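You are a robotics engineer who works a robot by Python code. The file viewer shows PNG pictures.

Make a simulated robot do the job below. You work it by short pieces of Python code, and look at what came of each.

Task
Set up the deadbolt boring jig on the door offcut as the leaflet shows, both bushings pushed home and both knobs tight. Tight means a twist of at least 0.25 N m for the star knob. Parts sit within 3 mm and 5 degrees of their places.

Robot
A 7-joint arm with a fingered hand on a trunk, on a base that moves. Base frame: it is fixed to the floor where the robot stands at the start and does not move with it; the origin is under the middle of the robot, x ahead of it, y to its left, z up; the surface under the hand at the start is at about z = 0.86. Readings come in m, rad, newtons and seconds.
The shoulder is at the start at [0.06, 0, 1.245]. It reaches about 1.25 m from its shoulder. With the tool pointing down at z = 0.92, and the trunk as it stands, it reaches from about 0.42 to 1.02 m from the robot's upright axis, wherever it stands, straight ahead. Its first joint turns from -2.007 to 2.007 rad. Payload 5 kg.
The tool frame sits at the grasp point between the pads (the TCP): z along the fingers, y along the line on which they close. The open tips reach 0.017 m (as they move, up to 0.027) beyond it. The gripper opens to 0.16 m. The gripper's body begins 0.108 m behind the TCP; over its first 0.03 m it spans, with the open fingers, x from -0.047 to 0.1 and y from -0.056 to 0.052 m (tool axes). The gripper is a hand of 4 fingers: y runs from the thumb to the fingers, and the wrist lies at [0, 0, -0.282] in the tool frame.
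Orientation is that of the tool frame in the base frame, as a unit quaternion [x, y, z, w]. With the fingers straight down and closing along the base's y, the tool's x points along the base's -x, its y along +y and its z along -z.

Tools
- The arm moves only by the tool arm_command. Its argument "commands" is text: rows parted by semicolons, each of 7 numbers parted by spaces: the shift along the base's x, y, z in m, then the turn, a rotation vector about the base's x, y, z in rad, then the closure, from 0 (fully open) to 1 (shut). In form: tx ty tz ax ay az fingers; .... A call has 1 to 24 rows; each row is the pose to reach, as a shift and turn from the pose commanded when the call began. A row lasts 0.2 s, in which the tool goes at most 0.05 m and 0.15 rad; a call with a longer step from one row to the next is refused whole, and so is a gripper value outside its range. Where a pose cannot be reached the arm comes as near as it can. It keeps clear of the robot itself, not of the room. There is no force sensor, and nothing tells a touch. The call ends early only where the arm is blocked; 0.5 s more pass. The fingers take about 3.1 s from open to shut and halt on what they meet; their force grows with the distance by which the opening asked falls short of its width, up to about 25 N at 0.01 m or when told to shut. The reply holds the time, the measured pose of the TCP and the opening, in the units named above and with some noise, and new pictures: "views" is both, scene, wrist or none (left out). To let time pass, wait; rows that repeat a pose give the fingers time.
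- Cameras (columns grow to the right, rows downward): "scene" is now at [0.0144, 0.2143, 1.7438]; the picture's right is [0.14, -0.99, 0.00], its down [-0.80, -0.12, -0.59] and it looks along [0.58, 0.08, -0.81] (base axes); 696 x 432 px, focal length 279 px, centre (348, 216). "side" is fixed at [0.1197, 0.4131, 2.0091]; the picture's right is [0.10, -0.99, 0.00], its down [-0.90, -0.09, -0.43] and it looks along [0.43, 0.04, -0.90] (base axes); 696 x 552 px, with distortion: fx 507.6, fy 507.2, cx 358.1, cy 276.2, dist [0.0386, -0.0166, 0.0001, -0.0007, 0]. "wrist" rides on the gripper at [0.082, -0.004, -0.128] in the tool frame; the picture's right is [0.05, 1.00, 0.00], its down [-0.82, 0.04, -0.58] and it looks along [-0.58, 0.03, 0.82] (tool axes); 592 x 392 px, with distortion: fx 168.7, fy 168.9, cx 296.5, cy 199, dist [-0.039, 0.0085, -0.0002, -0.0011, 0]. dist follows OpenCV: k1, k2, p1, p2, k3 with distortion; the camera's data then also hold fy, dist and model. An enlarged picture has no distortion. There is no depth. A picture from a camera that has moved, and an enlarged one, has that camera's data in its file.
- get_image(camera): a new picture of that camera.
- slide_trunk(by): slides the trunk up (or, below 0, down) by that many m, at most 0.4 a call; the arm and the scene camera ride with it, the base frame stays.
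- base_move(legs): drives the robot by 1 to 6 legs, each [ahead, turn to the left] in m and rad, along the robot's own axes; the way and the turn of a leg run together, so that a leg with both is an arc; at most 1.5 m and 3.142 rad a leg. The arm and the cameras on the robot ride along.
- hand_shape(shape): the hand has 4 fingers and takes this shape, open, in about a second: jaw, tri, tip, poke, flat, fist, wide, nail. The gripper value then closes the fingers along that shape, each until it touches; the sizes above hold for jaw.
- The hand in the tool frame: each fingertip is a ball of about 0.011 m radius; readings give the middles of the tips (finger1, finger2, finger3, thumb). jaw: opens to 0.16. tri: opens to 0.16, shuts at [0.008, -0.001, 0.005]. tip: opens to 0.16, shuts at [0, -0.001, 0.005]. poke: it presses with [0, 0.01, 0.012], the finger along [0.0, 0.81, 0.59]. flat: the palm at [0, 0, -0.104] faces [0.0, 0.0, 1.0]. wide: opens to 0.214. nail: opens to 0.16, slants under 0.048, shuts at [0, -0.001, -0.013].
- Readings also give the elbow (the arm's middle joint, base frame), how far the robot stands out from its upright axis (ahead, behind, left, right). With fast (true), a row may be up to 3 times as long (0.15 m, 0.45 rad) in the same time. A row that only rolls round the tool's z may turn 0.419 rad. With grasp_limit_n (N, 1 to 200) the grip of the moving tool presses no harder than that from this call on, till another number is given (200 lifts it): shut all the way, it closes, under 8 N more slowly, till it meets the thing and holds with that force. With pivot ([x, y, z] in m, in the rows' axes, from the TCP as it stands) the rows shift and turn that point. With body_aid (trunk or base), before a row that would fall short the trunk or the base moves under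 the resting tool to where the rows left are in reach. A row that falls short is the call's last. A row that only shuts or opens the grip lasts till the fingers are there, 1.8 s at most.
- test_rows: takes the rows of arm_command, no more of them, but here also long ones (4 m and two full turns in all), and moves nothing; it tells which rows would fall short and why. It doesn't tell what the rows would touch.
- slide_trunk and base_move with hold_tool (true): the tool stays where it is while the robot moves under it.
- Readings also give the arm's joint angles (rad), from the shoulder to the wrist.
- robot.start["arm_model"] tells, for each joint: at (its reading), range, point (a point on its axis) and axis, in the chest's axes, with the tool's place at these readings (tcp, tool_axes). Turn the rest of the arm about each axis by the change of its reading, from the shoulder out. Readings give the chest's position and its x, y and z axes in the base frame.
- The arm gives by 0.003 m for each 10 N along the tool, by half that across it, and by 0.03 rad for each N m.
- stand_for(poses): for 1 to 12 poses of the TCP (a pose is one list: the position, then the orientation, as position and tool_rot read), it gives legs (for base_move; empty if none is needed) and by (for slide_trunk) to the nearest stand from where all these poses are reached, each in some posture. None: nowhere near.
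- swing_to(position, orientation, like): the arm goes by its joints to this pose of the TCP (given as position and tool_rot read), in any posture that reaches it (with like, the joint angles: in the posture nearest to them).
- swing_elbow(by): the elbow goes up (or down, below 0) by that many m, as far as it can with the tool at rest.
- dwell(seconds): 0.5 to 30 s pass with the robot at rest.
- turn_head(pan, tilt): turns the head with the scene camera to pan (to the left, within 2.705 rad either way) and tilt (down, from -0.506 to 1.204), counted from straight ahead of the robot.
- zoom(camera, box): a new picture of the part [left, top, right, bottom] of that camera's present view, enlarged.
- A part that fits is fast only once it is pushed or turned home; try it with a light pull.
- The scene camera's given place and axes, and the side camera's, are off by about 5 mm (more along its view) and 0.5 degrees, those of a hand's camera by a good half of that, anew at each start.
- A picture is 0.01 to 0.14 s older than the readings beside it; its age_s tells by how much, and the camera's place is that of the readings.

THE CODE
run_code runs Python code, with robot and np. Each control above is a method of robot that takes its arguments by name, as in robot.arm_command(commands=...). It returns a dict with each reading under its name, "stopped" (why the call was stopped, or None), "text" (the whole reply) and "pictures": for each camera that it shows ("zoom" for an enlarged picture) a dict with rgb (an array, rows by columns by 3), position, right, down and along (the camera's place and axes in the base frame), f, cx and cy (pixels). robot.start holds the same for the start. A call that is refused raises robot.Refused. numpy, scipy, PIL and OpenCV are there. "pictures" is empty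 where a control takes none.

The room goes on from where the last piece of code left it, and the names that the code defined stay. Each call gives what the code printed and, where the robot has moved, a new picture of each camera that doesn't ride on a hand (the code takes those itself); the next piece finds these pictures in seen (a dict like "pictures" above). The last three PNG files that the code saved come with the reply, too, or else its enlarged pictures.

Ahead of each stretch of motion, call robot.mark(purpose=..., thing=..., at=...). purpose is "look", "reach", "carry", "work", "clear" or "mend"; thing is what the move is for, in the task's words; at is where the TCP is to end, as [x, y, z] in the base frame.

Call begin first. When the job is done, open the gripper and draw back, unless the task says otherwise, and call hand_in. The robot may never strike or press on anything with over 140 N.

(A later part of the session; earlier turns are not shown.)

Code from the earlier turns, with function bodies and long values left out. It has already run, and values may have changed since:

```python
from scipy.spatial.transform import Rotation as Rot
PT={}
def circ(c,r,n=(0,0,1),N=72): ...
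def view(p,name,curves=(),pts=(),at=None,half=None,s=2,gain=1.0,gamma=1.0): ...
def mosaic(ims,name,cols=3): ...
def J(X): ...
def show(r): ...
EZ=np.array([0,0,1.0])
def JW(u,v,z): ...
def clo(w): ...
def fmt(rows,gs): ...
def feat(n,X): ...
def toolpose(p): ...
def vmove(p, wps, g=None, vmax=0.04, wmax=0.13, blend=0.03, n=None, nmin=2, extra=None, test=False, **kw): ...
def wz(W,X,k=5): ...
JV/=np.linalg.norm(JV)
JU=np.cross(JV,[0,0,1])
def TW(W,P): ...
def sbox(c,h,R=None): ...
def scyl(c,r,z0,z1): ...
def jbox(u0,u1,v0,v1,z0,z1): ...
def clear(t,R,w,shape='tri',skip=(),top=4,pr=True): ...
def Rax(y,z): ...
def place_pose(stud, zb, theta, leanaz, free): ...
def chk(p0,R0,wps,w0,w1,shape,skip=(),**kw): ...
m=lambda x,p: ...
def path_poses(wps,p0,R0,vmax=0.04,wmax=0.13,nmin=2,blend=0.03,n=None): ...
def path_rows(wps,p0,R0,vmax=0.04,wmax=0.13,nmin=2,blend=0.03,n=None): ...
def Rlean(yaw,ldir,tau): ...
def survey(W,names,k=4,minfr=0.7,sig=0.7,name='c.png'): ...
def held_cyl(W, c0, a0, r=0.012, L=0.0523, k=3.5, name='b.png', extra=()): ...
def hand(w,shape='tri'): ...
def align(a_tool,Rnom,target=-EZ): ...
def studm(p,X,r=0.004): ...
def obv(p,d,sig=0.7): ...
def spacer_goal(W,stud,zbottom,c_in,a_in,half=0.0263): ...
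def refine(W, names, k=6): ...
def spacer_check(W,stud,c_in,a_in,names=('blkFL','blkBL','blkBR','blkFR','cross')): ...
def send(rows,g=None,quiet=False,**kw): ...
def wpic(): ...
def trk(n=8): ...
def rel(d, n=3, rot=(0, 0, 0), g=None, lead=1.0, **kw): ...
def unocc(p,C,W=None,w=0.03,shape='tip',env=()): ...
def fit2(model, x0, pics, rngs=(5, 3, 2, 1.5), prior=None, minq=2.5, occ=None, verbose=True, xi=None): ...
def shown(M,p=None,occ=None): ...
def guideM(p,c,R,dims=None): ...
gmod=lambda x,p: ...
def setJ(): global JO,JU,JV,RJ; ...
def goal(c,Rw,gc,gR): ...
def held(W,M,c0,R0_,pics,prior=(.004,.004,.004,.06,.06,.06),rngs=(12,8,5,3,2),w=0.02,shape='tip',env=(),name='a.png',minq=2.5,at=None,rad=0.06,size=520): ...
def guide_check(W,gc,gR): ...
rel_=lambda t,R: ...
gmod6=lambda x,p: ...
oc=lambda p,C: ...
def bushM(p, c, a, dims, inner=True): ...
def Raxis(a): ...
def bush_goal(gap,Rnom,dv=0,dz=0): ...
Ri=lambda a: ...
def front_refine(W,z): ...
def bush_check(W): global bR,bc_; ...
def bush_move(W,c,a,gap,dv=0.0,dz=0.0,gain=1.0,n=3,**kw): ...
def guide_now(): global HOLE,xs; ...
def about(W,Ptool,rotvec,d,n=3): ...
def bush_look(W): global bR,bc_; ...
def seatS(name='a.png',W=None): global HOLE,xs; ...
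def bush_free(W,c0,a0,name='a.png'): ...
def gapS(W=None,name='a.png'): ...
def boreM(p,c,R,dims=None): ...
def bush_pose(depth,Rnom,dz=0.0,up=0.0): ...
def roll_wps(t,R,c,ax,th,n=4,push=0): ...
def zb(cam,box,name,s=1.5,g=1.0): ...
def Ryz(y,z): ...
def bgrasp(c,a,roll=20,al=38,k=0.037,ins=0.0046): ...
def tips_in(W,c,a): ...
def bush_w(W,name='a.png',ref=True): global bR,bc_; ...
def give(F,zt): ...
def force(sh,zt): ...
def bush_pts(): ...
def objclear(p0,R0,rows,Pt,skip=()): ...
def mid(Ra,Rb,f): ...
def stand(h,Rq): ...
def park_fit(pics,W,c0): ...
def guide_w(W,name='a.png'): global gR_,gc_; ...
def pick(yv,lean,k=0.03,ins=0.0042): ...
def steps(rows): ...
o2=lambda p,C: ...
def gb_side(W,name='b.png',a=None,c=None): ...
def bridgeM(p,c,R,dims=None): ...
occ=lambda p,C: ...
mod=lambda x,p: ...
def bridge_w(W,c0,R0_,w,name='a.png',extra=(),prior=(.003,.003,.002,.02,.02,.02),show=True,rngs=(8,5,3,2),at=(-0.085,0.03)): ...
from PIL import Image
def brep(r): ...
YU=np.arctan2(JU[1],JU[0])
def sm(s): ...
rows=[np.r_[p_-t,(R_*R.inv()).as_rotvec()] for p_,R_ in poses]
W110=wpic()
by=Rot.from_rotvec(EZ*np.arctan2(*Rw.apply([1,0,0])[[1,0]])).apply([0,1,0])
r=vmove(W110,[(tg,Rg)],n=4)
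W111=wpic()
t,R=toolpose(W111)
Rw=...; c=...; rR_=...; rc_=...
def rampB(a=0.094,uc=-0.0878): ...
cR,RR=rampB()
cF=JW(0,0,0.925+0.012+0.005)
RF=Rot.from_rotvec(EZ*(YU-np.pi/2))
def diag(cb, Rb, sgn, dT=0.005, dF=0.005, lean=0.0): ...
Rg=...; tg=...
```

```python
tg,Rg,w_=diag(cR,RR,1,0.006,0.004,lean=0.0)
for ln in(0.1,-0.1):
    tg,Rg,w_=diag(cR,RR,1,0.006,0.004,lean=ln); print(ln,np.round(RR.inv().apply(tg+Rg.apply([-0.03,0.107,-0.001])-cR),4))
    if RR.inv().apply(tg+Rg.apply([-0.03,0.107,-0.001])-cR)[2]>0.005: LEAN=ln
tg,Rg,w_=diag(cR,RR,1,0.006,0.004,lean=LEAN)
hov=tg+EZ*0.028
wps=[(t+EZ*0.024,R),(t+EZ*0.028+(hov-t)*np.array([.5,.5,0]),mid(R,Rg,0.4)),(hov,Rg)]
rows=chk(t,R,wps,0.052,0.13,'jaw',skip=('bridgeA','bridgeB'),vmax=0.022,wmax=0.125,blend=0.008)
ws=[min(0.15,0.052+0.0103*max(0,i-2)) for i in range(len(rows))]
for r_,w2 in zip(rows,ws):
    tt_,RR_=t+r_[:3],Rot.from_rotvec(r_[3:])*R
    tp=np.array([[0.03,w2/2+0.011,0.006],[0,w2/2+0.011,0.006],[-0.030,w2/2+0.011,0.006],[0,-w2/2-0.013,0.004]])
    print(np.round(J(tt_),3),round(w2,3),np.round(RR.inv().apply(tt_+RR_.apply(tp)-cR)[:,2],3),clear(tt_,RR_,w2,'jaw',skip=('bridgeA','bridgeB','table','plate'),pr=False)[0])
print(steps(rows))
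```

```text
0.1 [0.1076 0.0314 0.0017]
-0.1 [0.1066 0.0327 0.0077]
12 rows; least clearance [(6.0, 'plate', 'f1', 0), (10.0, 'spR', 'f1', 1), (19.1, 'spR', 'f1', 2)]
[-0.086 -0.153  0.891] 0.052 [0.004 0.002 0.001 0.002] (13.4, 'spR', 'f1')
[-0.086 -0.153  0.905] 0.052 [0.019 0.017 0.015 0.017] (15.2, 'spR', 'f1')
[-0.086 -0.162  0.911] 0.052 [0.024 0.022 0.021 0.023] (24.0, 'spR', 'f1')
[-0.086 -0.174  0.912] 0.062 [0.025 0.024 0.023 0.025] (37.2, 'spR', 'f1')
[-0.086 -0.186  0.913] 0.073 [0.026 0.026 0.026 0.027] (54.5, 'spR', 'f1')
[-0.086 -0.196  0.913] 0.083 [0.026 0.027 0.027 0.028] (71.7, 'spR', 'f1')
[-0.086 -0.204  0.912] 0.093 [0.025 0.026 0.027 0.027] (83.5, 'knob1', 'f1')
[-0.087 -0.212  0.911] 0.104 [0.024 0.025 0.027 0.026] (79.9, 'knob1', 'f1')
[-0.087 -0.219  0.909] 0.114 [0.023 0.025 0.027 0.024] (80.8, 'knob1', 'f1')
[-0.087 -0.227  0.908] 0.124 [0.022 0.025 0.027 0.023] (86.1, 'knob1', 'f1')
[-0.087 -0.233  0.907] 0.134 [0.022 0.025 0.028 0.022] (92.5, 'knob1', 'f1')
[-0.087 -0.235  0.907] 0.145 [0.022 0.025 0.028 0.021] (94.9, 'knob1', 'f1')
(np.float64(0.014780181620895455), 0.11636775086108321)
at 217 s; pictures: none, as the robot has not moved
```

```python
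robot.mark(purpose='reach',thing='bridge',at=[float(x) for x in tg])
r=send([np.zeros(6)]+rows,[clo(0.050)]+[clo(x) for x in ws])
LAST=robot.hand_shape(shape='tip'); GRIP=0.0; r=LAST; show(r)
W112=wpic(); refine(W112,['blkFR','blkBR','cross']); t,R=toolpose(W112)
def bridge_t(W,c0,R0_,w,name='a.png',extra=(),prior=(.003,.003,.002,.02,.02,.02),rngs=(8,5,3,2),at=(-0.07,0.05),ks=(2.2,2.5),env=()):
    t,R=toolpose(W); c=t+R.apply(c0); Rw=R*R0_
    pics=[wz(W,c+Rw.apply([a_,0,0]),k_) for a_,k_ in zip(at,ks)]+list(extra)
    c0,R0_,c,Rw=held(W,bridgeM,c0,R0_,pics,prior=prior,rngs=rngs,w=w,shape='tip',name=None,env=env)
    occ=lambda p,C:unocc(p,C,W,w,'tip',env)
    if name: mosaic([view(p,None,shown(bridgeM(p,c,Rw),p,occ),s=920/p['rgb'].shape[1],gamma=0.7) for p in pics],name,2)
    return c0,R0_,c,Rw
rc_,rR_,c,Rw=bridge_t(W112,R.inv().apply(cR-t),R.inv()*RR,0.16,prior=(.004,.004,.003,.03,.03,.03),rngs=(16,8,5,3,2))
brep(r); print('near',np.round(J(c+Rw.apply([-0.094,0,-0.012])),4),'far',np.round(J(c+Rw.apply([0.12,0,-0.012])),4))
```

```text
{'t': 220.9, 'stopped': None, 'position': [0.6103, 0.2603, 0.905], 'tool_rot': [0.925, 0.379, -0.034, 0.003], 'opening': 0.1101, 'joint angles': [-0.723, 0.801, -0.36, 1.897, 0.464, 0.595, 0.85]}
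tips [[0.0311, 0.0684, 0.0069], [-0.0006, 0.0677, 0.0064], [-0.0294, 0.0686, 0.0071], [0.0001, -0.0703, 0.004]] chest [-0.0009, -0.0001, 1.2452]
{'t': 221.8, 'stopped': None, 'position': [0.6103, 0.2605, 0.905], 'tool_rot': [0.925, 0.379, -0.033, 0.005], 'opening': 0.1592, 'joint angles': [-0.723, 0.801, -0.36, 1.897, 0.463, 0.595, 0.85]}
tips [[0.031, 0.1211, -0.0121], [-0.0004, 0.091, 0.0057], [-0.0303, 0.1217, -0.0114], [0.0002, -0.0921, 0.0044]] chest [-0.0009, 0.0, 1.2452]
stop 111 [0. 0. 0. 0. 0. 0.] cost 0.0
fit [ 0.      0.0024 -0.0005 -0.0011 -0.0081 -0.0005] n [305, 225] med 0.24
bridge [-0.0873 -0.2322  0.8782] [  0.44   3.05 -77.73] tool [-0.0875 -0.2345  0.9042] [-178.92    3.68   44.65]
[[ 0.0859  0.0917  0.0377]
 [ 0.0784  0.0479  0.0224]
 [ 0.119   0.0404  0.0431]
 [-0.0767 -0.0494  0.0196]]
in tool [ 0.0031 -0.0014  0.0258] [-175.86   -4.1   122.11]
near [-0.0872 -0.1377  0.8712] far [-0.0872 -0.3514  0.8599]
at 222 s; pictures: scene, side, a.png
```

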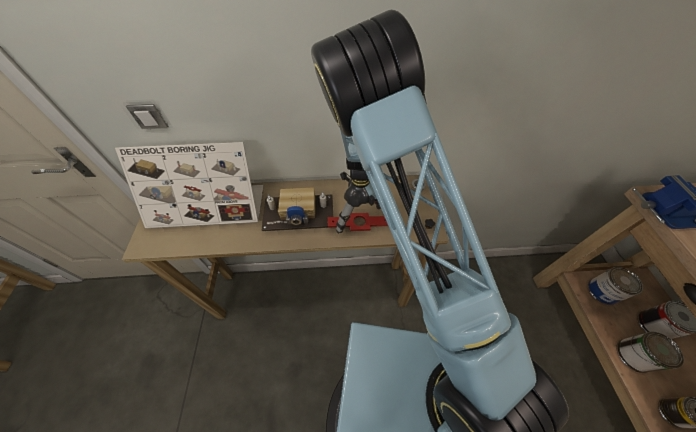

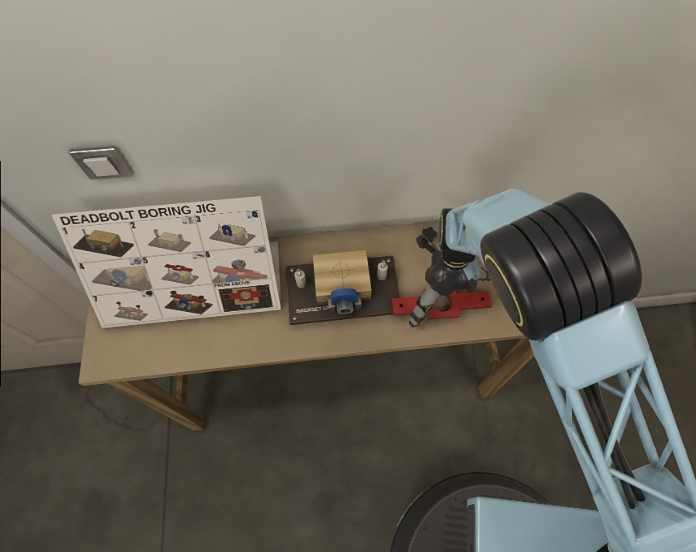

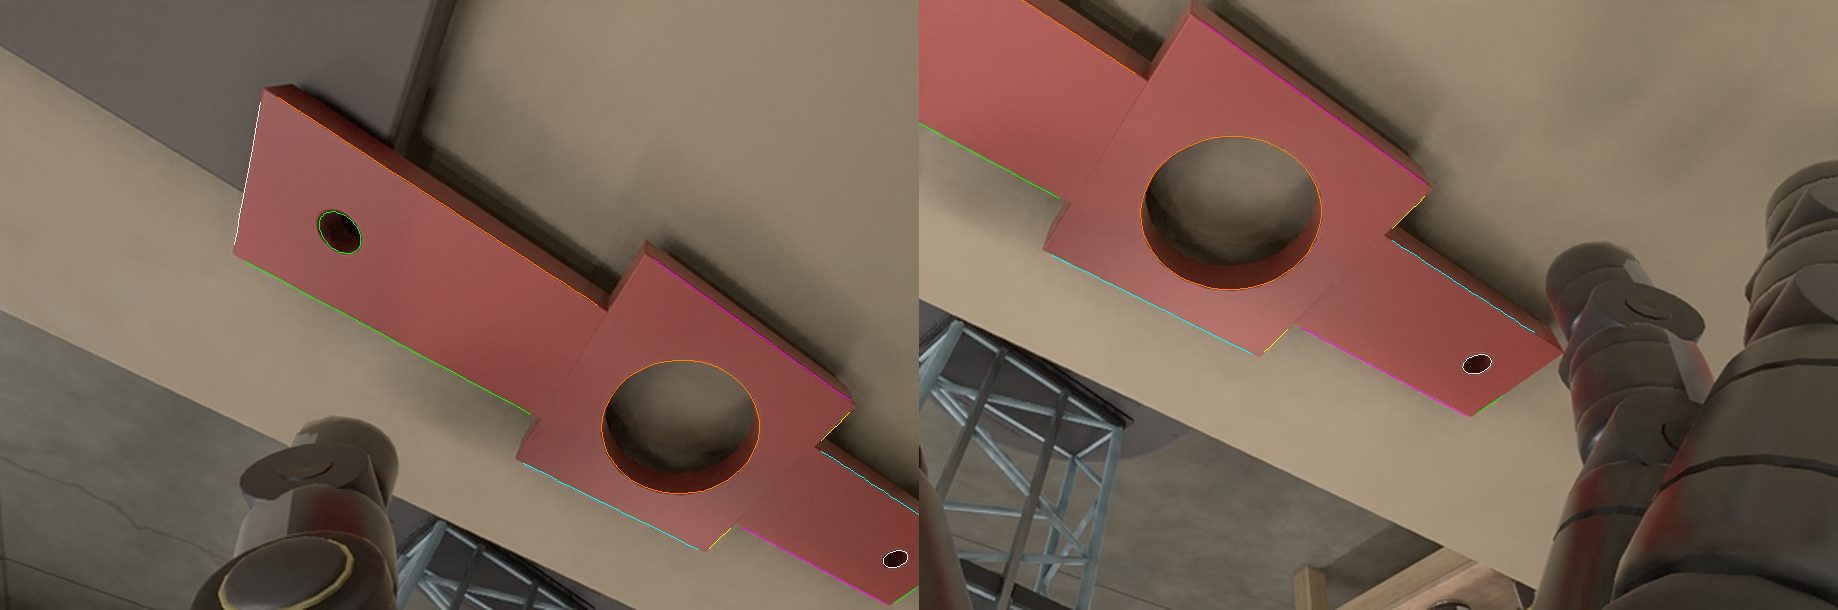

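```python
cb,Rb=c.copy(),Rw
tg,Rg,w_=diag(cb,Rb,1,0.0055,0.004,lean=LEAN); clear(tg,Rg,0.105,'tip',skip=('bridgeA','bridgeB'))
r=vmove(W112,[(tg,Rg)],g=[clo(x) for x in(0.148,0.136,0.124,0.114,0.108)],n=5)
W113=wpic(); t,R=toolpose(W113)
rc_,rR_,c,Rw=bridge_t(W113,R.inv().apply(cb-t),R.inv()*Rb,r['opening'],prior=(.004,.004,.003,.03,.03,.03),rngs=(12,8,5,3,2))
brep(r); print('near',np.round(J(c+Rw.apply([-0.094,0,-0.012])),4),'far',np.round(J(c+Rw.apply([0.12,0,-0.012])),4))
```

```text
[(-1.6, 'table', 'f1'), (0.6, 'table', 'f2'), (2.3, 'table', 'f3'), (2.4, 'table', 'th')]
{'t': 223.5, 'stopped': None, 'position': [0.6112, 0.2616, 0.8814], 'tool_rot': [0.925, 0.379, -0.031, 0.009], 'opening': 0.1068, 'joint angles': [-0.721, 0.843, -0.347, 1.888, 0.475, 0.557, 0.852]}
tips [[0.0298, 0.1226, -0.014], [0.0, 0.0603, 0.0074], [-0.0303, 0.1243, -0.0133], [-0.0003, -0.069, 0.0052]] chest [-0.0009, -0.0001, 1.2452]
fit [-0.0028  0.0017 -0.0003  0.0002  0.0012  0.0026] n [240, 212] med 0.29
bridge [-0.0897 -0.23    0.878 ] [  0.38   3.08 -77.58] tool [-0.0879 -0.232   0.8793] [-179.61    3.65   44.59]
[[ 0.0888  0.0931  0.0167]
 [ 0.0535  0.0334 -0.0038]
 [ 0.1219  0.0432  0.022 ]
 [-0.0559 -0.0355 -0.0062]]
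in tool [-0.0004 -0.0026  0.0014] [-176.31   -4.68  121.94]
near [-0.0898 -0.1355  0.871 ] far [-0.0893 -0.3492  0.8595]
at 224 s; pictures: scene, side, a.png
```

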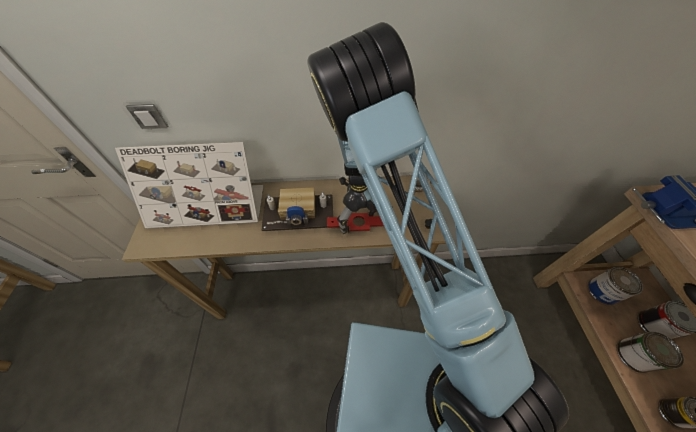

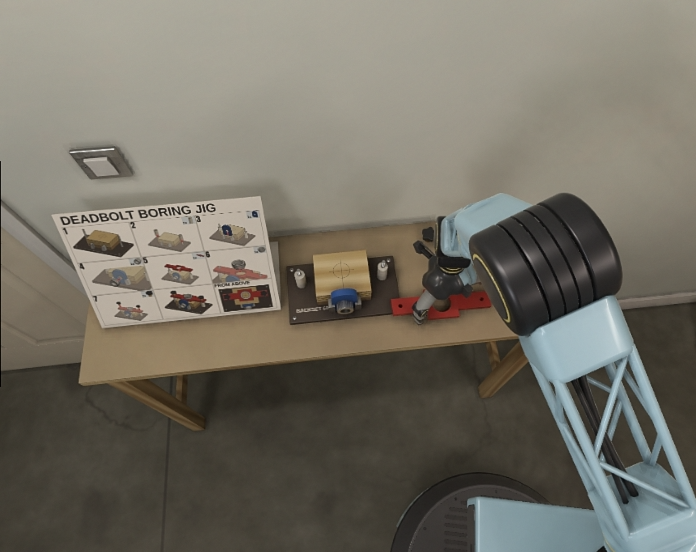

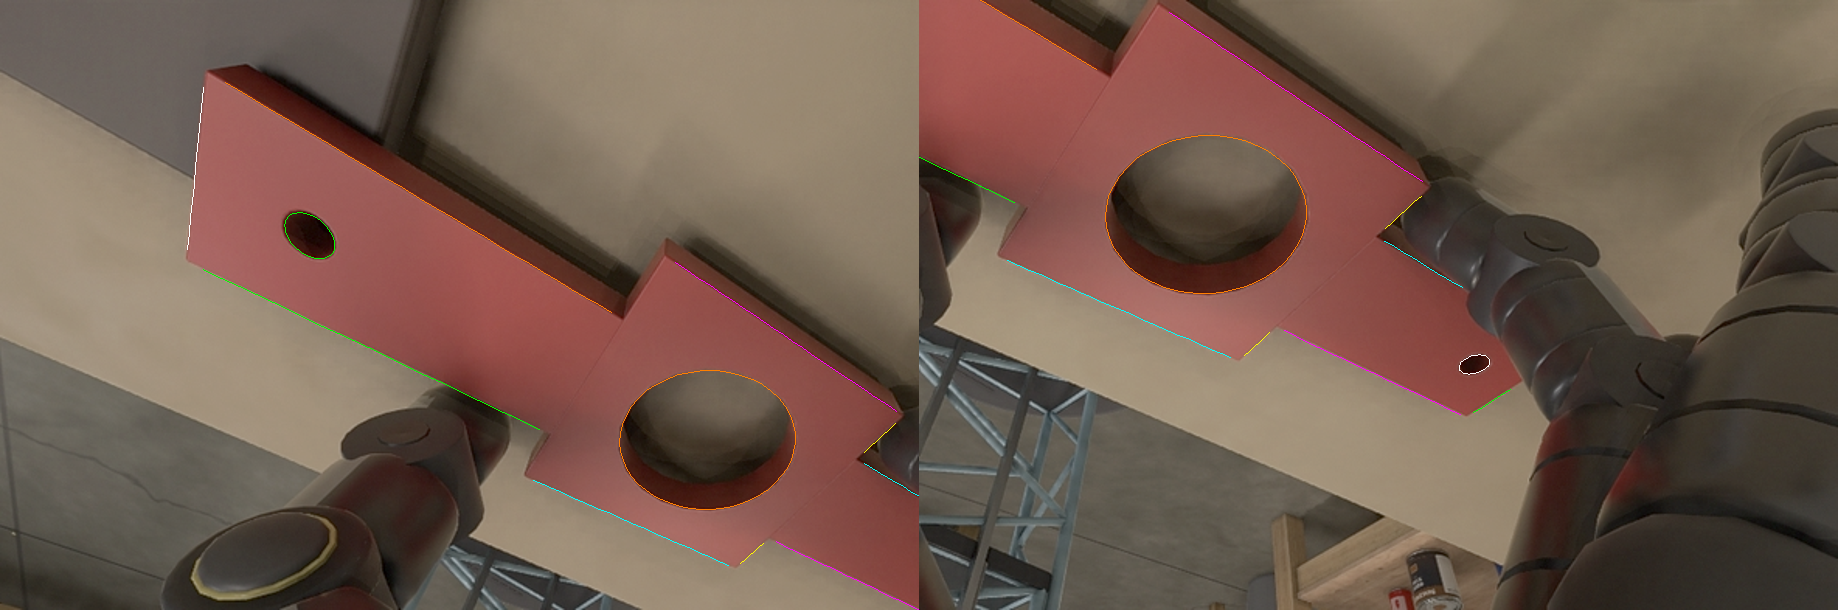

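```python
r=send([np.zeros(6)],clo(0.078),grasp_limit_n=15)
W114=wpic(); t,R=toolpose(W114)
rc_,rR_,c,Rw=bridge_t(W114,rc_,rR_,r['opening'],prior=(.004,.004,.003,.03,.03,.03),rngs=(12,8,5,3,2))
brep(r); print('near',np.round(J(c+Rw.apply([-0.094,0,-0.012])),4),'far',np.round(J(c+Rw.apply([0.12,0,-0.012])),4))
```

```text
{'t': 224.8, 'stopped': None, 'position': [0.6112, 0.2612, 0.8805], 'tool_rot': [0.925, 0.379, -0.031, 0.008], 'opening': 0.0864, 'joint angles': [-0.717, 0.845, -0.346, 1.888, 0.475, 0.559, 0.85]}
tips [[0.0301, 0.1126, -0.0047], [-0.0011, 0.0509, 0.0067], [-0.0302, 0.1116, -0.0044], [-0.0003, -0.0598, 0.0039]] chest [-0.0008, -0.0001, 1.2452]
fit [-0.0005  0.0015  0.0005 -0.0005 -0.0009 -0.0035] n [224, 179] med 0.32
bridge [-0.089  -0.2302  0.8777] [  0.32   3.03 -77.69] tool [-0.087  -0.2338  0.8785] [-179.56    3.75   44.68]
[[ 0.0822  0.0879  0.0065]
 [ 0.0476  0.0279 -0.0038]
 [ 0.1134  0.0366  0.0121]
 [-0.0465 -0.0305 -0.0049]]
in tool [ 0.0003 -0.0041  0.0008] [-176.27   -4.66  122.13]
near [-0.089  -0.1357  0.8707] far [-0.0888 -0.3494  0.8594]
at 225 s; pictures: scene, side, a.png
```

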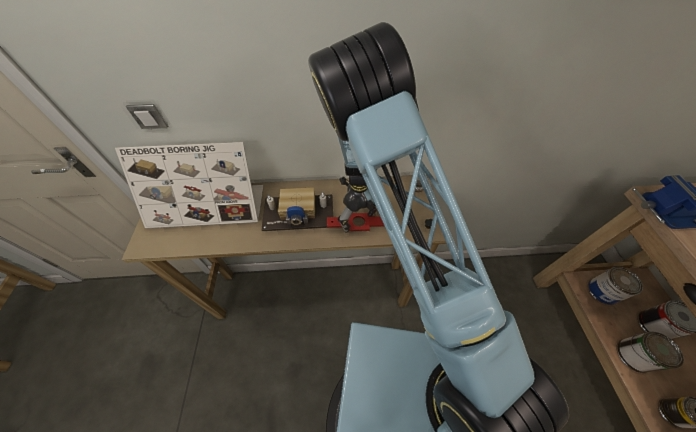

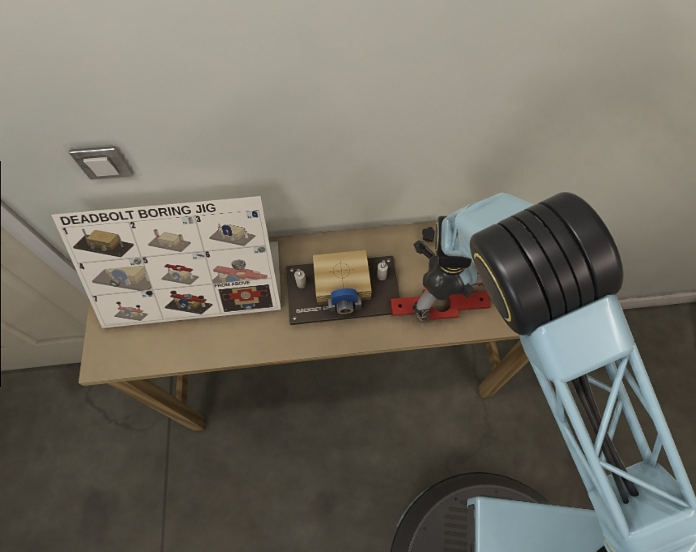

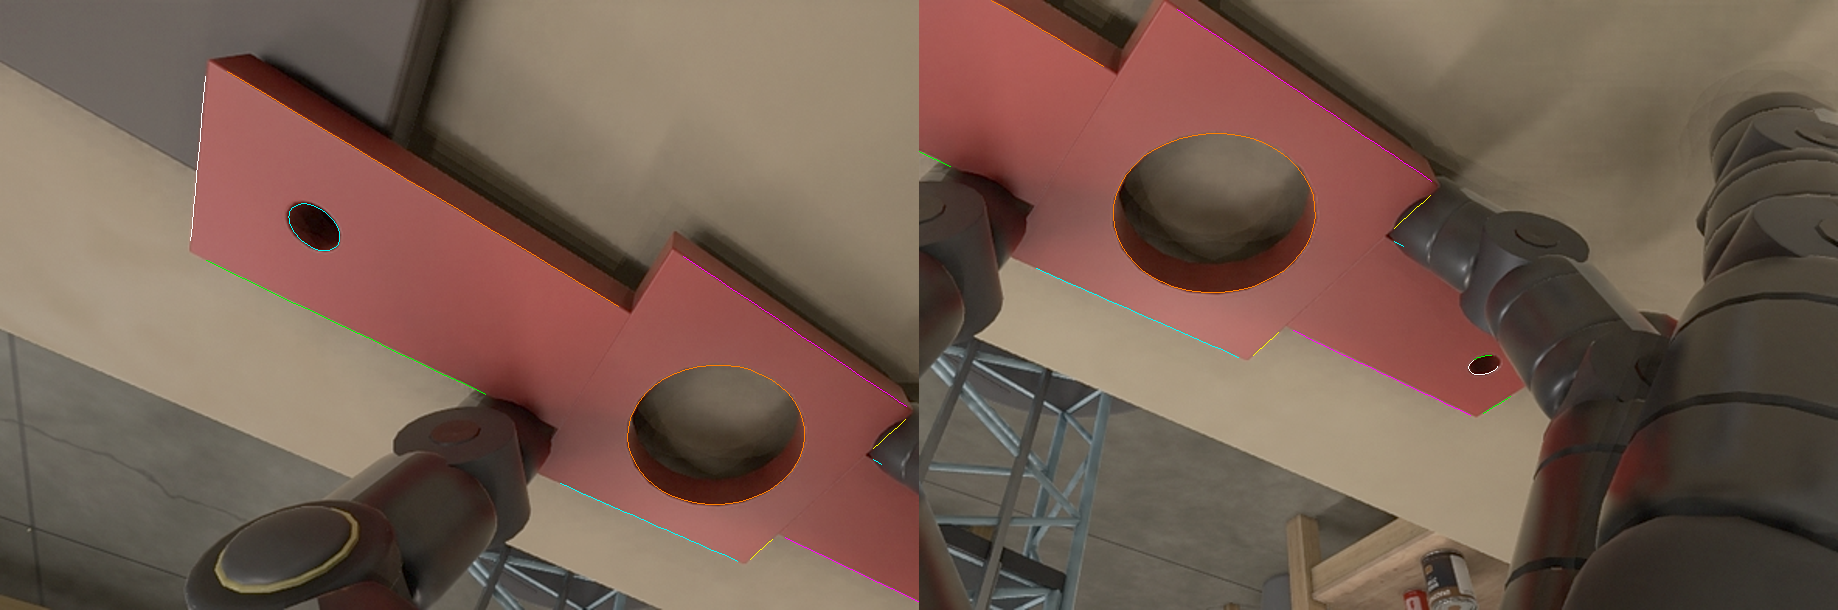

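```python
robot.mark(purpose='carry',thing='bridge',at=[float(x) for x in JW(0,0,0.942)])
rows=[np.r_[EZ*z_,0,0,0] for z_ in (0.0005,0.003,0.008,0.013,0.016)]
r=send(rows,clo(0.072),grasp_limit_n=19)
W115=wpic(); t,R=toolpose(W115)
rc_,rR_,c,Rw=bridge_t(W115,rc_,rR_,r['opening'],prior=(.004,.004,.006,.06,.06,.03),rngs=(20,12,8,5,3,2))
brep(r); print('near',np.round(J(c+Rw.apply([-0.094,0,-0.012])),4),'far',np.round(J(c+Rw.apply([0.12,0,-0.012])),4))
```

```text
{'t': 226.4, 'stopped': None, 'position': [0.6116, 0.2627, 0.8956], 'tool_rot': [0.925, 0.379, -0.031, 0.009], 'opening': 0.0973, 'joint angles': [-0.731, 0.817, -0.36, 1.894, 0.463, 0.579, 0.86]}
tips [[0.0297, 0.0951, 0.0038], [0.0006, 0.0497, 0.0062], [-0.03, 0.0981, 0.004], [-0.0003, -0.0598, 0.0039]] chest [-0.0007, 0.0001, 1.2452]
fit [-0.0006  0.0006  0.0001  0.0063  0.0056  0.0036] n [223, 193] med 0.32
bridge [-0.0899 -0.2294  0.8931] [  0.2    3.47 -77.5 ] tool [-0.0874 -0.2337  0.8938] [-179.61    3.64   44.68]
[[ 0.0693  0.0779 -0.0017]
 [ 0.0465  0.029  -0.0031]
 [ 0.1033  0.0291  0.0041]
 [-0.0458 -0.0299 -0.0054]]
in tool [ 0.0003 -0.0049  0.0007] [-176.5    -5.07  121.92]
near [-0.0902 -0.1349  0.8868] far [-0.0894 -0.3485  0.8739]
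at 226 s; pictures: scene, side, a.png
```

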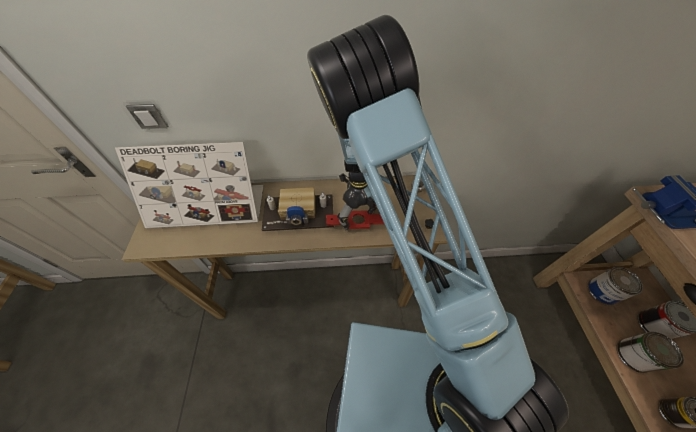

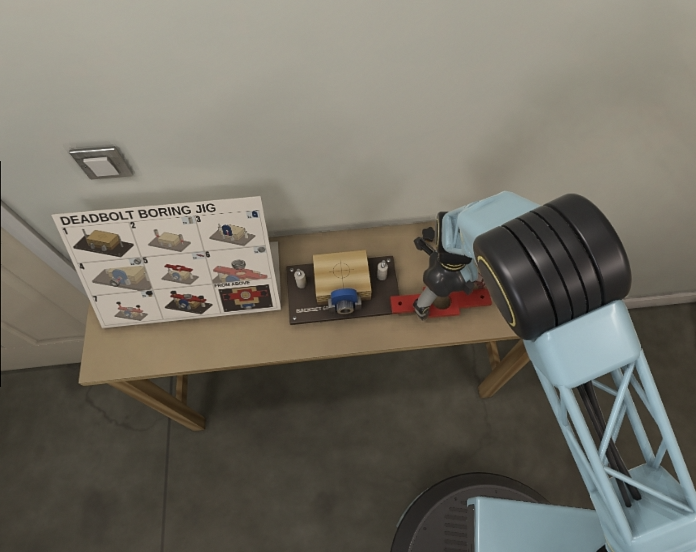

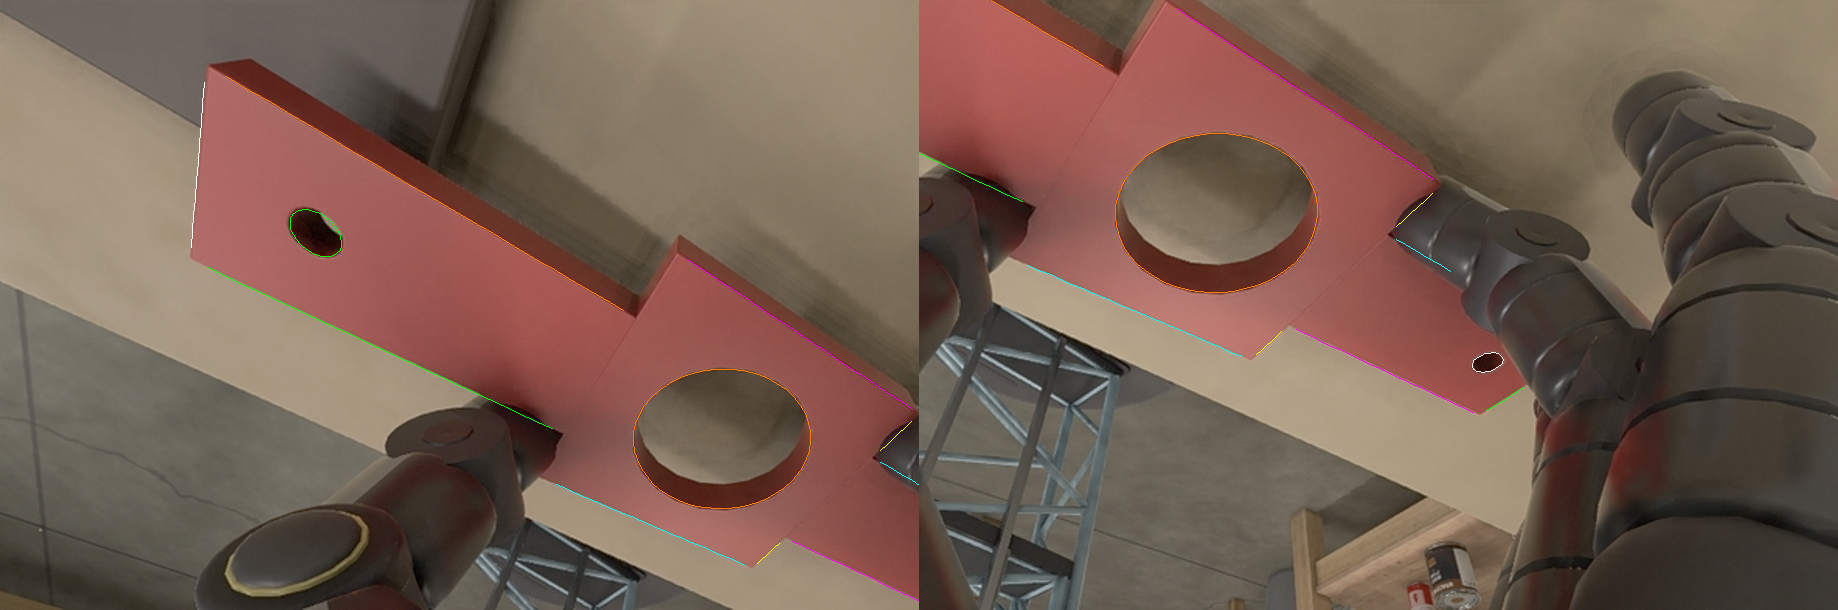

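```python
sL,sR=PT['studL'],PT['studR']; print(J(sL),J(sR),np.linalg.norm(sL-sR))
cS=(sL+sR)/2; xS=(sR-sL)*[1,1,0]; xS/=np.linalg.norm(xS); RS=Rot.from_matrix(np.c_[xS,np.cross(EZ,xS),EZ])
def bgoal(zb,du=0,dv=0): return goal(np.r_[cS[:2],zb+0.012]+JU*du+JV*dv,RS,rc_,rR_)
g1=bgoal(0.958); g0=bgoal(0.976,-0.008,-0.025); 
wps=[(t+EZ*0.085+JU*0.008+JV*0.004,g1[1]),(bgoal(0.977,-0.06,-0.19)[0],g1[1]),g0,g1]
rows=chk(t,R,wps,0.09,0.09,'tip',skip=('bridgeA','bridgeB'),vmax=0.028,blend=0.022)
xs=np.linspace(-0.12,0.12,49); Pb=np.array([[x,y*(0.038 if abs(x)<=0.04 else 0.02),-0.012] for x in xs for y in(-1,-0.5,0,0.5,1)])
Pt=rc_+rR_.apply(Pb); objclear(t,R,rows,Pt,skip=('bridgeA','bridgeB')); print(steps(rows))
print([clear(t+r_[:3],Rot.from_rotvec(r_[3:])*R,0.09,'tip',skip=('bridgeA','bridgeB'),pr=False)[0] for r_ in rows])
print(robot.test_rows(commands=fmt(rows,[GRIP]*len(rows)))['text'])
```

```text
[0.     0.1    0.9509] [ 0.     -0.1     0.9509] 0.19993815424606126
14 rows; least clearance [(14.8, 'guide', 'th', 9), (18.3, 'studR', 'f3', 13), (18.4, 'guide', 'th', 10)]
object [(21.3, 'plate'), (40.5, 'plate'), (43.9, 'block'), (51.2, 'block'), (49.4, 'studR'), (35.9, 'guide'), (20.4, 'guide'), (19.9, 'guide'), (21.5, 'guide'), (20.0, 'guide'), (20.7, 'guide'), (20.2, 'studL'), (10.5, 'studL'), (6.6, 'studL')]
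(np.float64(0.027785412983175207), 0.01976066904566195)
[(21.3, 'table', 'f1'), (42.9, 'table', 'f1'), (71.0, 'table', 'th'), (93.2, 'plate', 'th'), (97.8, 'plate', 'th'), (81.8, 'studR', 'th'), (62.3, 'block', 'th'), (46.9, 'guide', 'th'), (24.9, 'guide', 'th'), (14.8, 'guide', 'th'), (18.4, 'guide', 'th'), (20.3, 'guide', 'th'), (20.0, 'studR', 'f3'), (18.3, 'studR', 'f3')]
every row is in reach
fingertips at the last pose, as now bent (base frame): [[0.738, 0.457, 0.97], [0.685, 0.469, 0.969], [0.697, 0.414, 0.976], [0.609, 0.548, 0.967]]
at 226 s; pictures: scene, side
```

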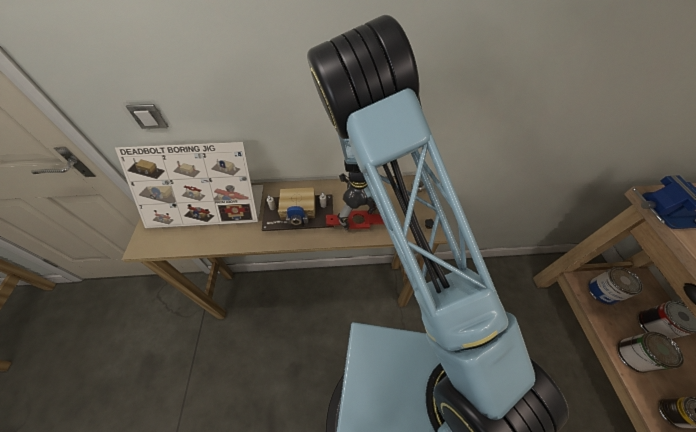

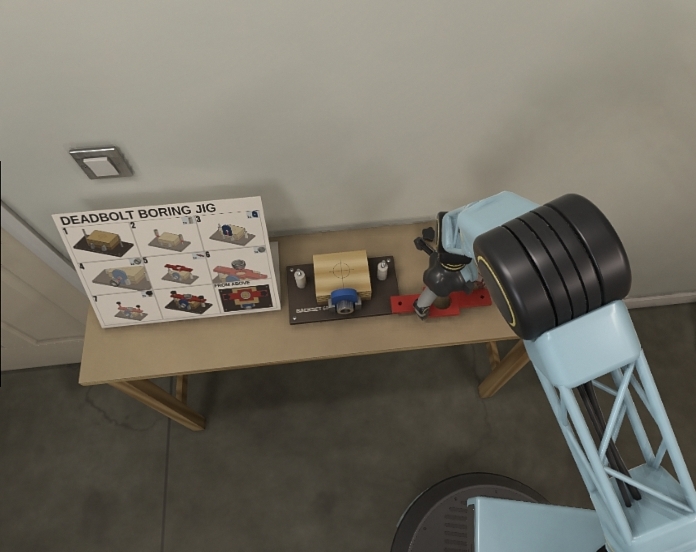

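```python
r=send(rows)
W116=wpic(); Image.fromarray(W116['rgb']).resize((1480,980),Image.LANCZOS).save('b.png')
t,R=toolpose(W116)
rc_,rR_,c,Rw=bridge_t(W116,rc_,rR_,0.09,prior=(.004,.004,.006,.06,.06,.03),rngs=(12,8,5,3,2))
brep(r)
for x_ in(-0.1,0.1): print(np.round(J(c+Rw.apply([x_,0,-0.012])),4))
```

```text
{'t': 229.7, 'stopped': None, 'position': [0.6515, 0.5051, 0.972], 'tool_rot': [0.926, 0.374, -0.038, 0.039], 'opening': 0.0973, 'joint angles': [-0.993, 0.967, -0.463, 1.347, 0.386, 1.018, 1.276]}
tips [[0.0297, 0.0951, 0.0038], [-0.0006, 0.0501, 0.0069], [-0.03, 0.0981, 0.004], [-0.0003, -0.0598, 0.0039]] chest [-0.0002, 0.001, 1.2445]
fit [ 0.0001 -0.0001 -0.0001  0.0017  0.0001  0.0011] n [213, 190] med 0.26
bridge [-0.0005 -0.001   0.9725] [ -0.1    0.08 -77.98] tool [ 0.0019 -0.0051  0.9735] [177.59   5.76  43.91]
[[ 0.0693  0.0778 -0.0015]
 [ 0.0474  0.0281 -0.0036]
 [ 0.1032  0.0289  0.0043]
 [-0.046  -0.0299 -0.0054]]
in tool [ 0.0002 -0.0048  0.0008] [-176.48   -5.16  121.85]
[-0.0001  0.099   0.9606]
[-0.001  -0.101   0.9604]
at 230 s; pictures: scene, side, b.png, a.png
```

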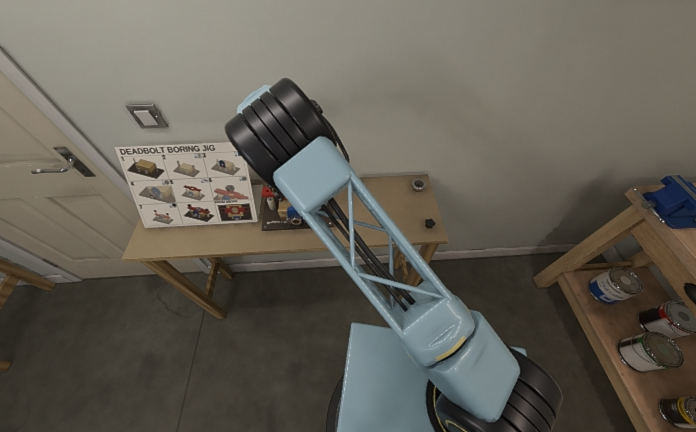

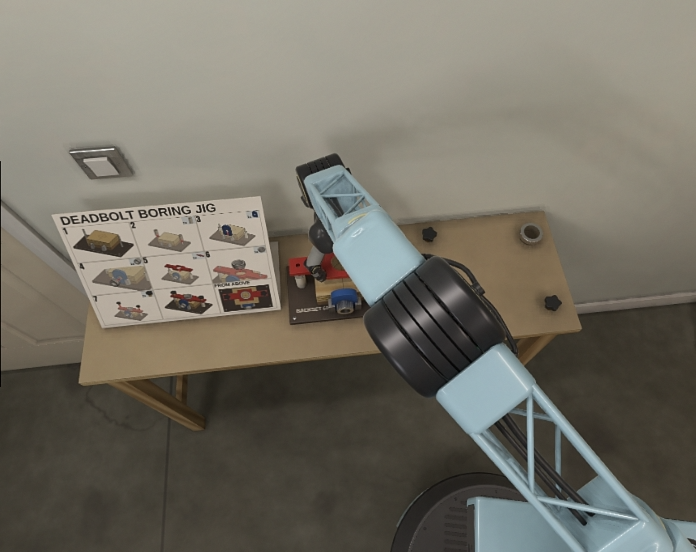

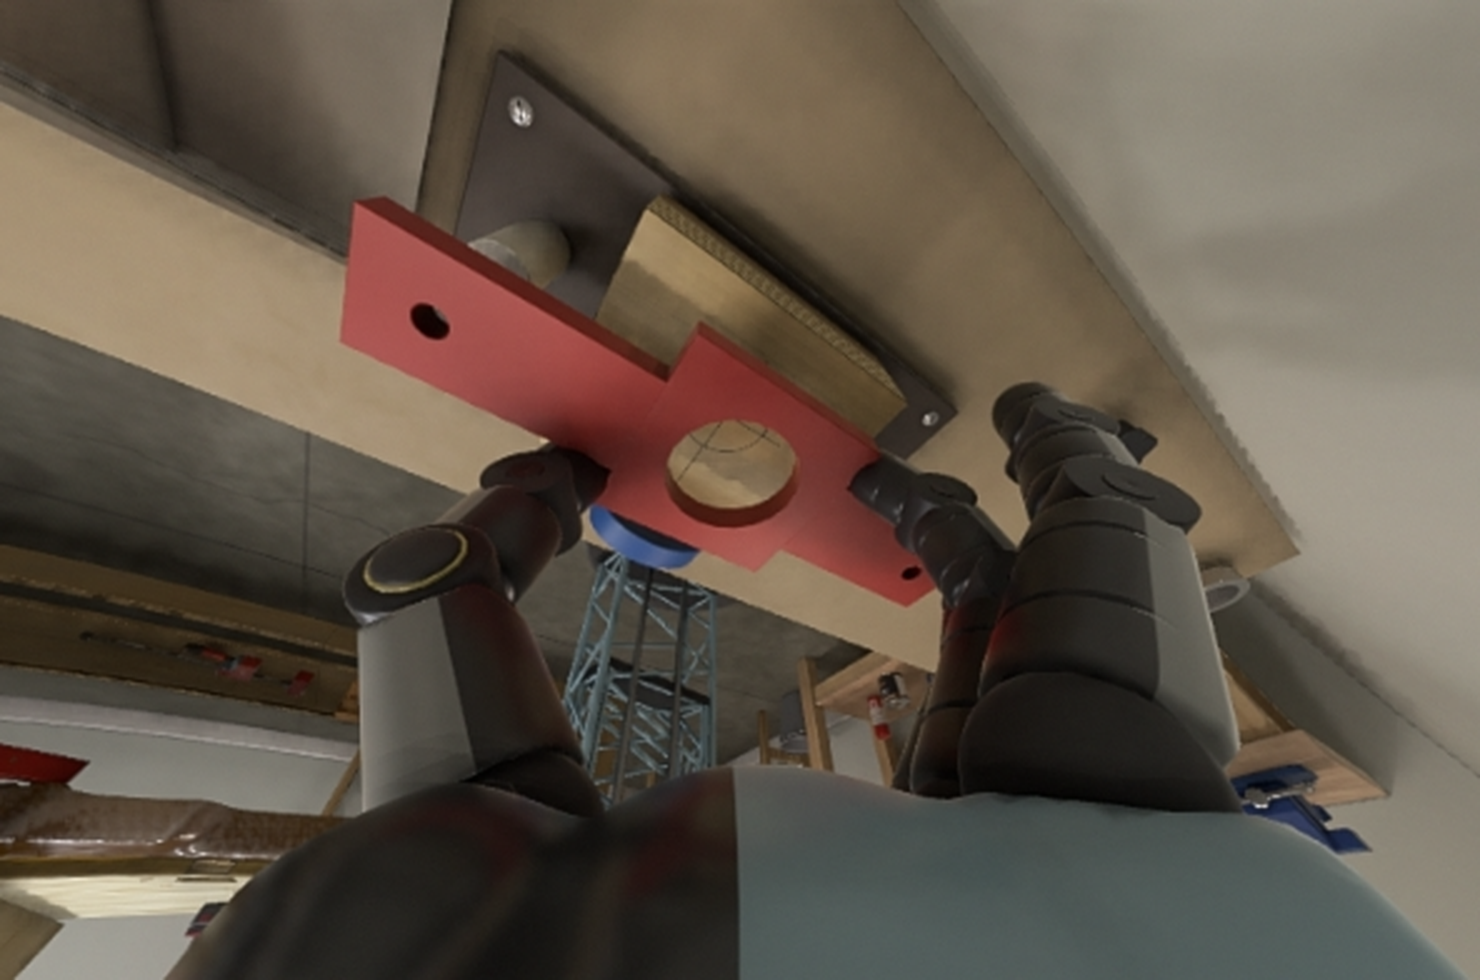

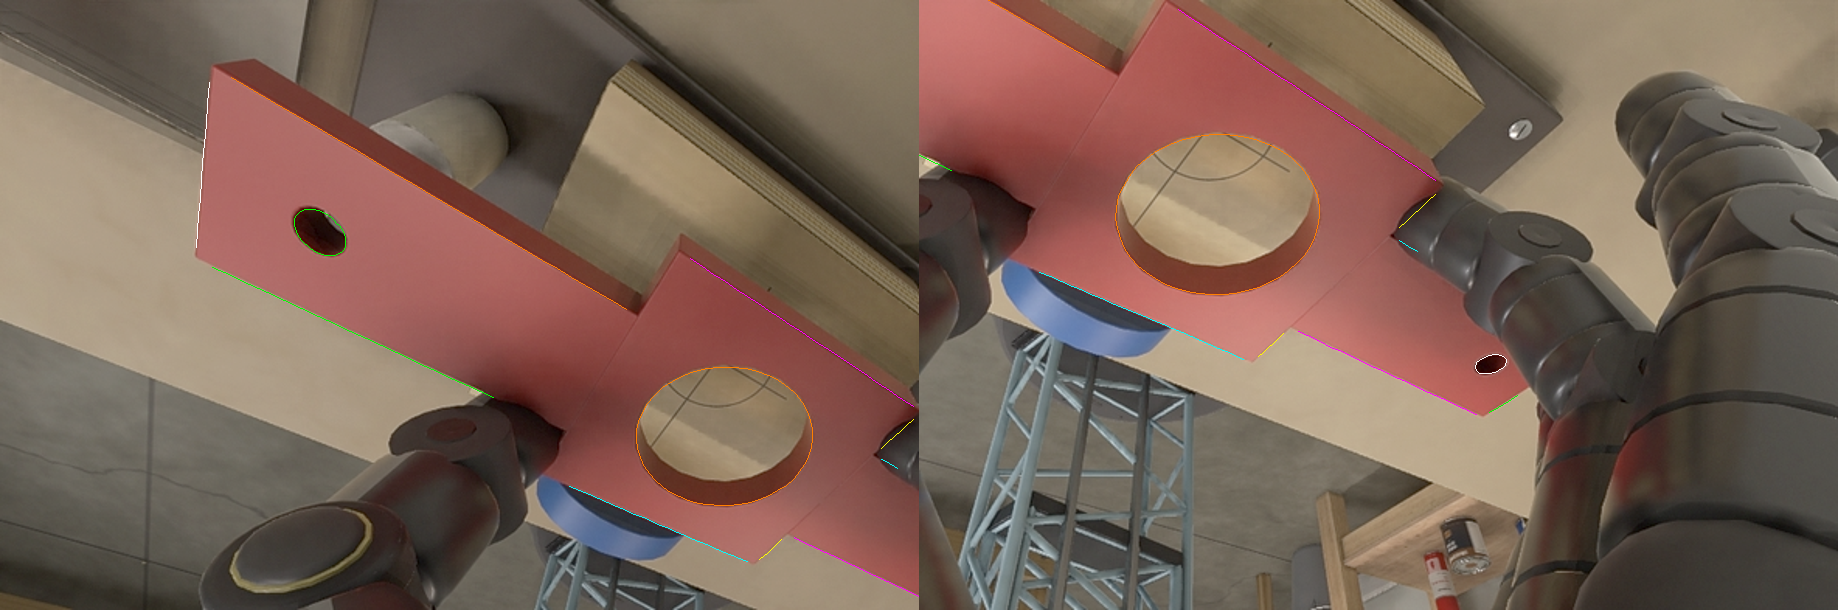

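```python
print({k:np.round(J(v),4).tolist() for k,v in PT.items()})
refine(W116,['blkBL','blkBR'])
t,R=toolpose(W116); c=t+R.apply(rc_); Rw=R*rR_
for x_ in(-0.1,0.1): print(np.round(J(c+Rw.apply([x_,0,-0.012])),4))
zs=[wz(W116,JW(-0.01,0,0.925),6),wz(W116,PT['blkBL'],6),wz(W116,PT['blkBR'],6),wz(W116,JW(0,0.1,0.925),5)]
mosaic([view(z_,None,feat('cross',PT['cross'])+feat('blkBL',PT['blkBL'])+feat('blkBR',PT['blkBR'])+[circ(JW(0,0.1,0.951),0.003,(0,0,1),24),circ(JW(0,0.1,0.925),0.0125,(0,0,1),48)],s=1.3,gamma=0.7) for z_ in zs],'a.png',2)
```

```text
{'blkBL': [0.0496, 0.0647, 0.925], 'blkBR': [0.0495, -0.0644, 0.9249], 'blkFL': [-0.0594, 0.0649, 0.9249], 'blkFR': [-0.0595, -0.0644, 0.9249], 'bushL': [0.0738, -0.4932, 0.8877], 'bushS': [-0.0204, -0.2388, 0.8952], 'cross': [-0.0, 0.0, 0.9252], 'hole1': [0.0701, -0.3945, 0.8722], 'hole2': [-0.1299, -0.394, 0.8721], 'mid': [-0.0594, 0.0, 0.925], 'pLbo': [-0.0607, 0.0382, 0.9052], 'pLfo': [-0.0826, 0.038, 0.9051], 'pLli': [-0.0776, 0.0241, 0.9051], 'pRbo': [-0.0609, -0.0382, 0.9052], 'pRfo': [-0.0827, -0.0382, 0.9051], 'pRli': [-0.0774, -0.0241, 0.9051], 'scrBR': [0.0421, -0.1219, 0.8729], 'scrFL': [-0.0869, 0.122, 0.8729], 'scrFR': [-0.087, -0.1219, 0.8729], 'sp1': [-0.0406, -0.3061, 0.9134], 'sp2': [-0.0567, -0.507, 0.913], 'studL': [0.0, 0.1, 0.9509], 'studR': [0.0, -0.1, 0.9509], 'tabBR': [0.1492, -0.5543, 0.8598], 'tabFR': [-0.1851, -0.5545, 0.8598], 'holeC': [-0.0299, -0.3942, 0.8722], 'sp1_old': [0.0087, -0.3126, 0.913], 'knob1': [0.0974, -0.2346, 0.8892], 'knob2': [-0.1231, -0.4929, 0.8913]}
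  wrist blkBL fr 1.00 d mm [-1.22  0.17] 
  wrist blkBR fr 0.94 d mm [-0.64 -0.84] 
stop 115 [ 0.81 -0.17 -1.35  0.04 -0.6  -1.89] cost 1.9
[0.0008 0.0988 0.9592]
[-0.0005 -0.1012  0.959 ]
at 230 s; pictures: a.png
```

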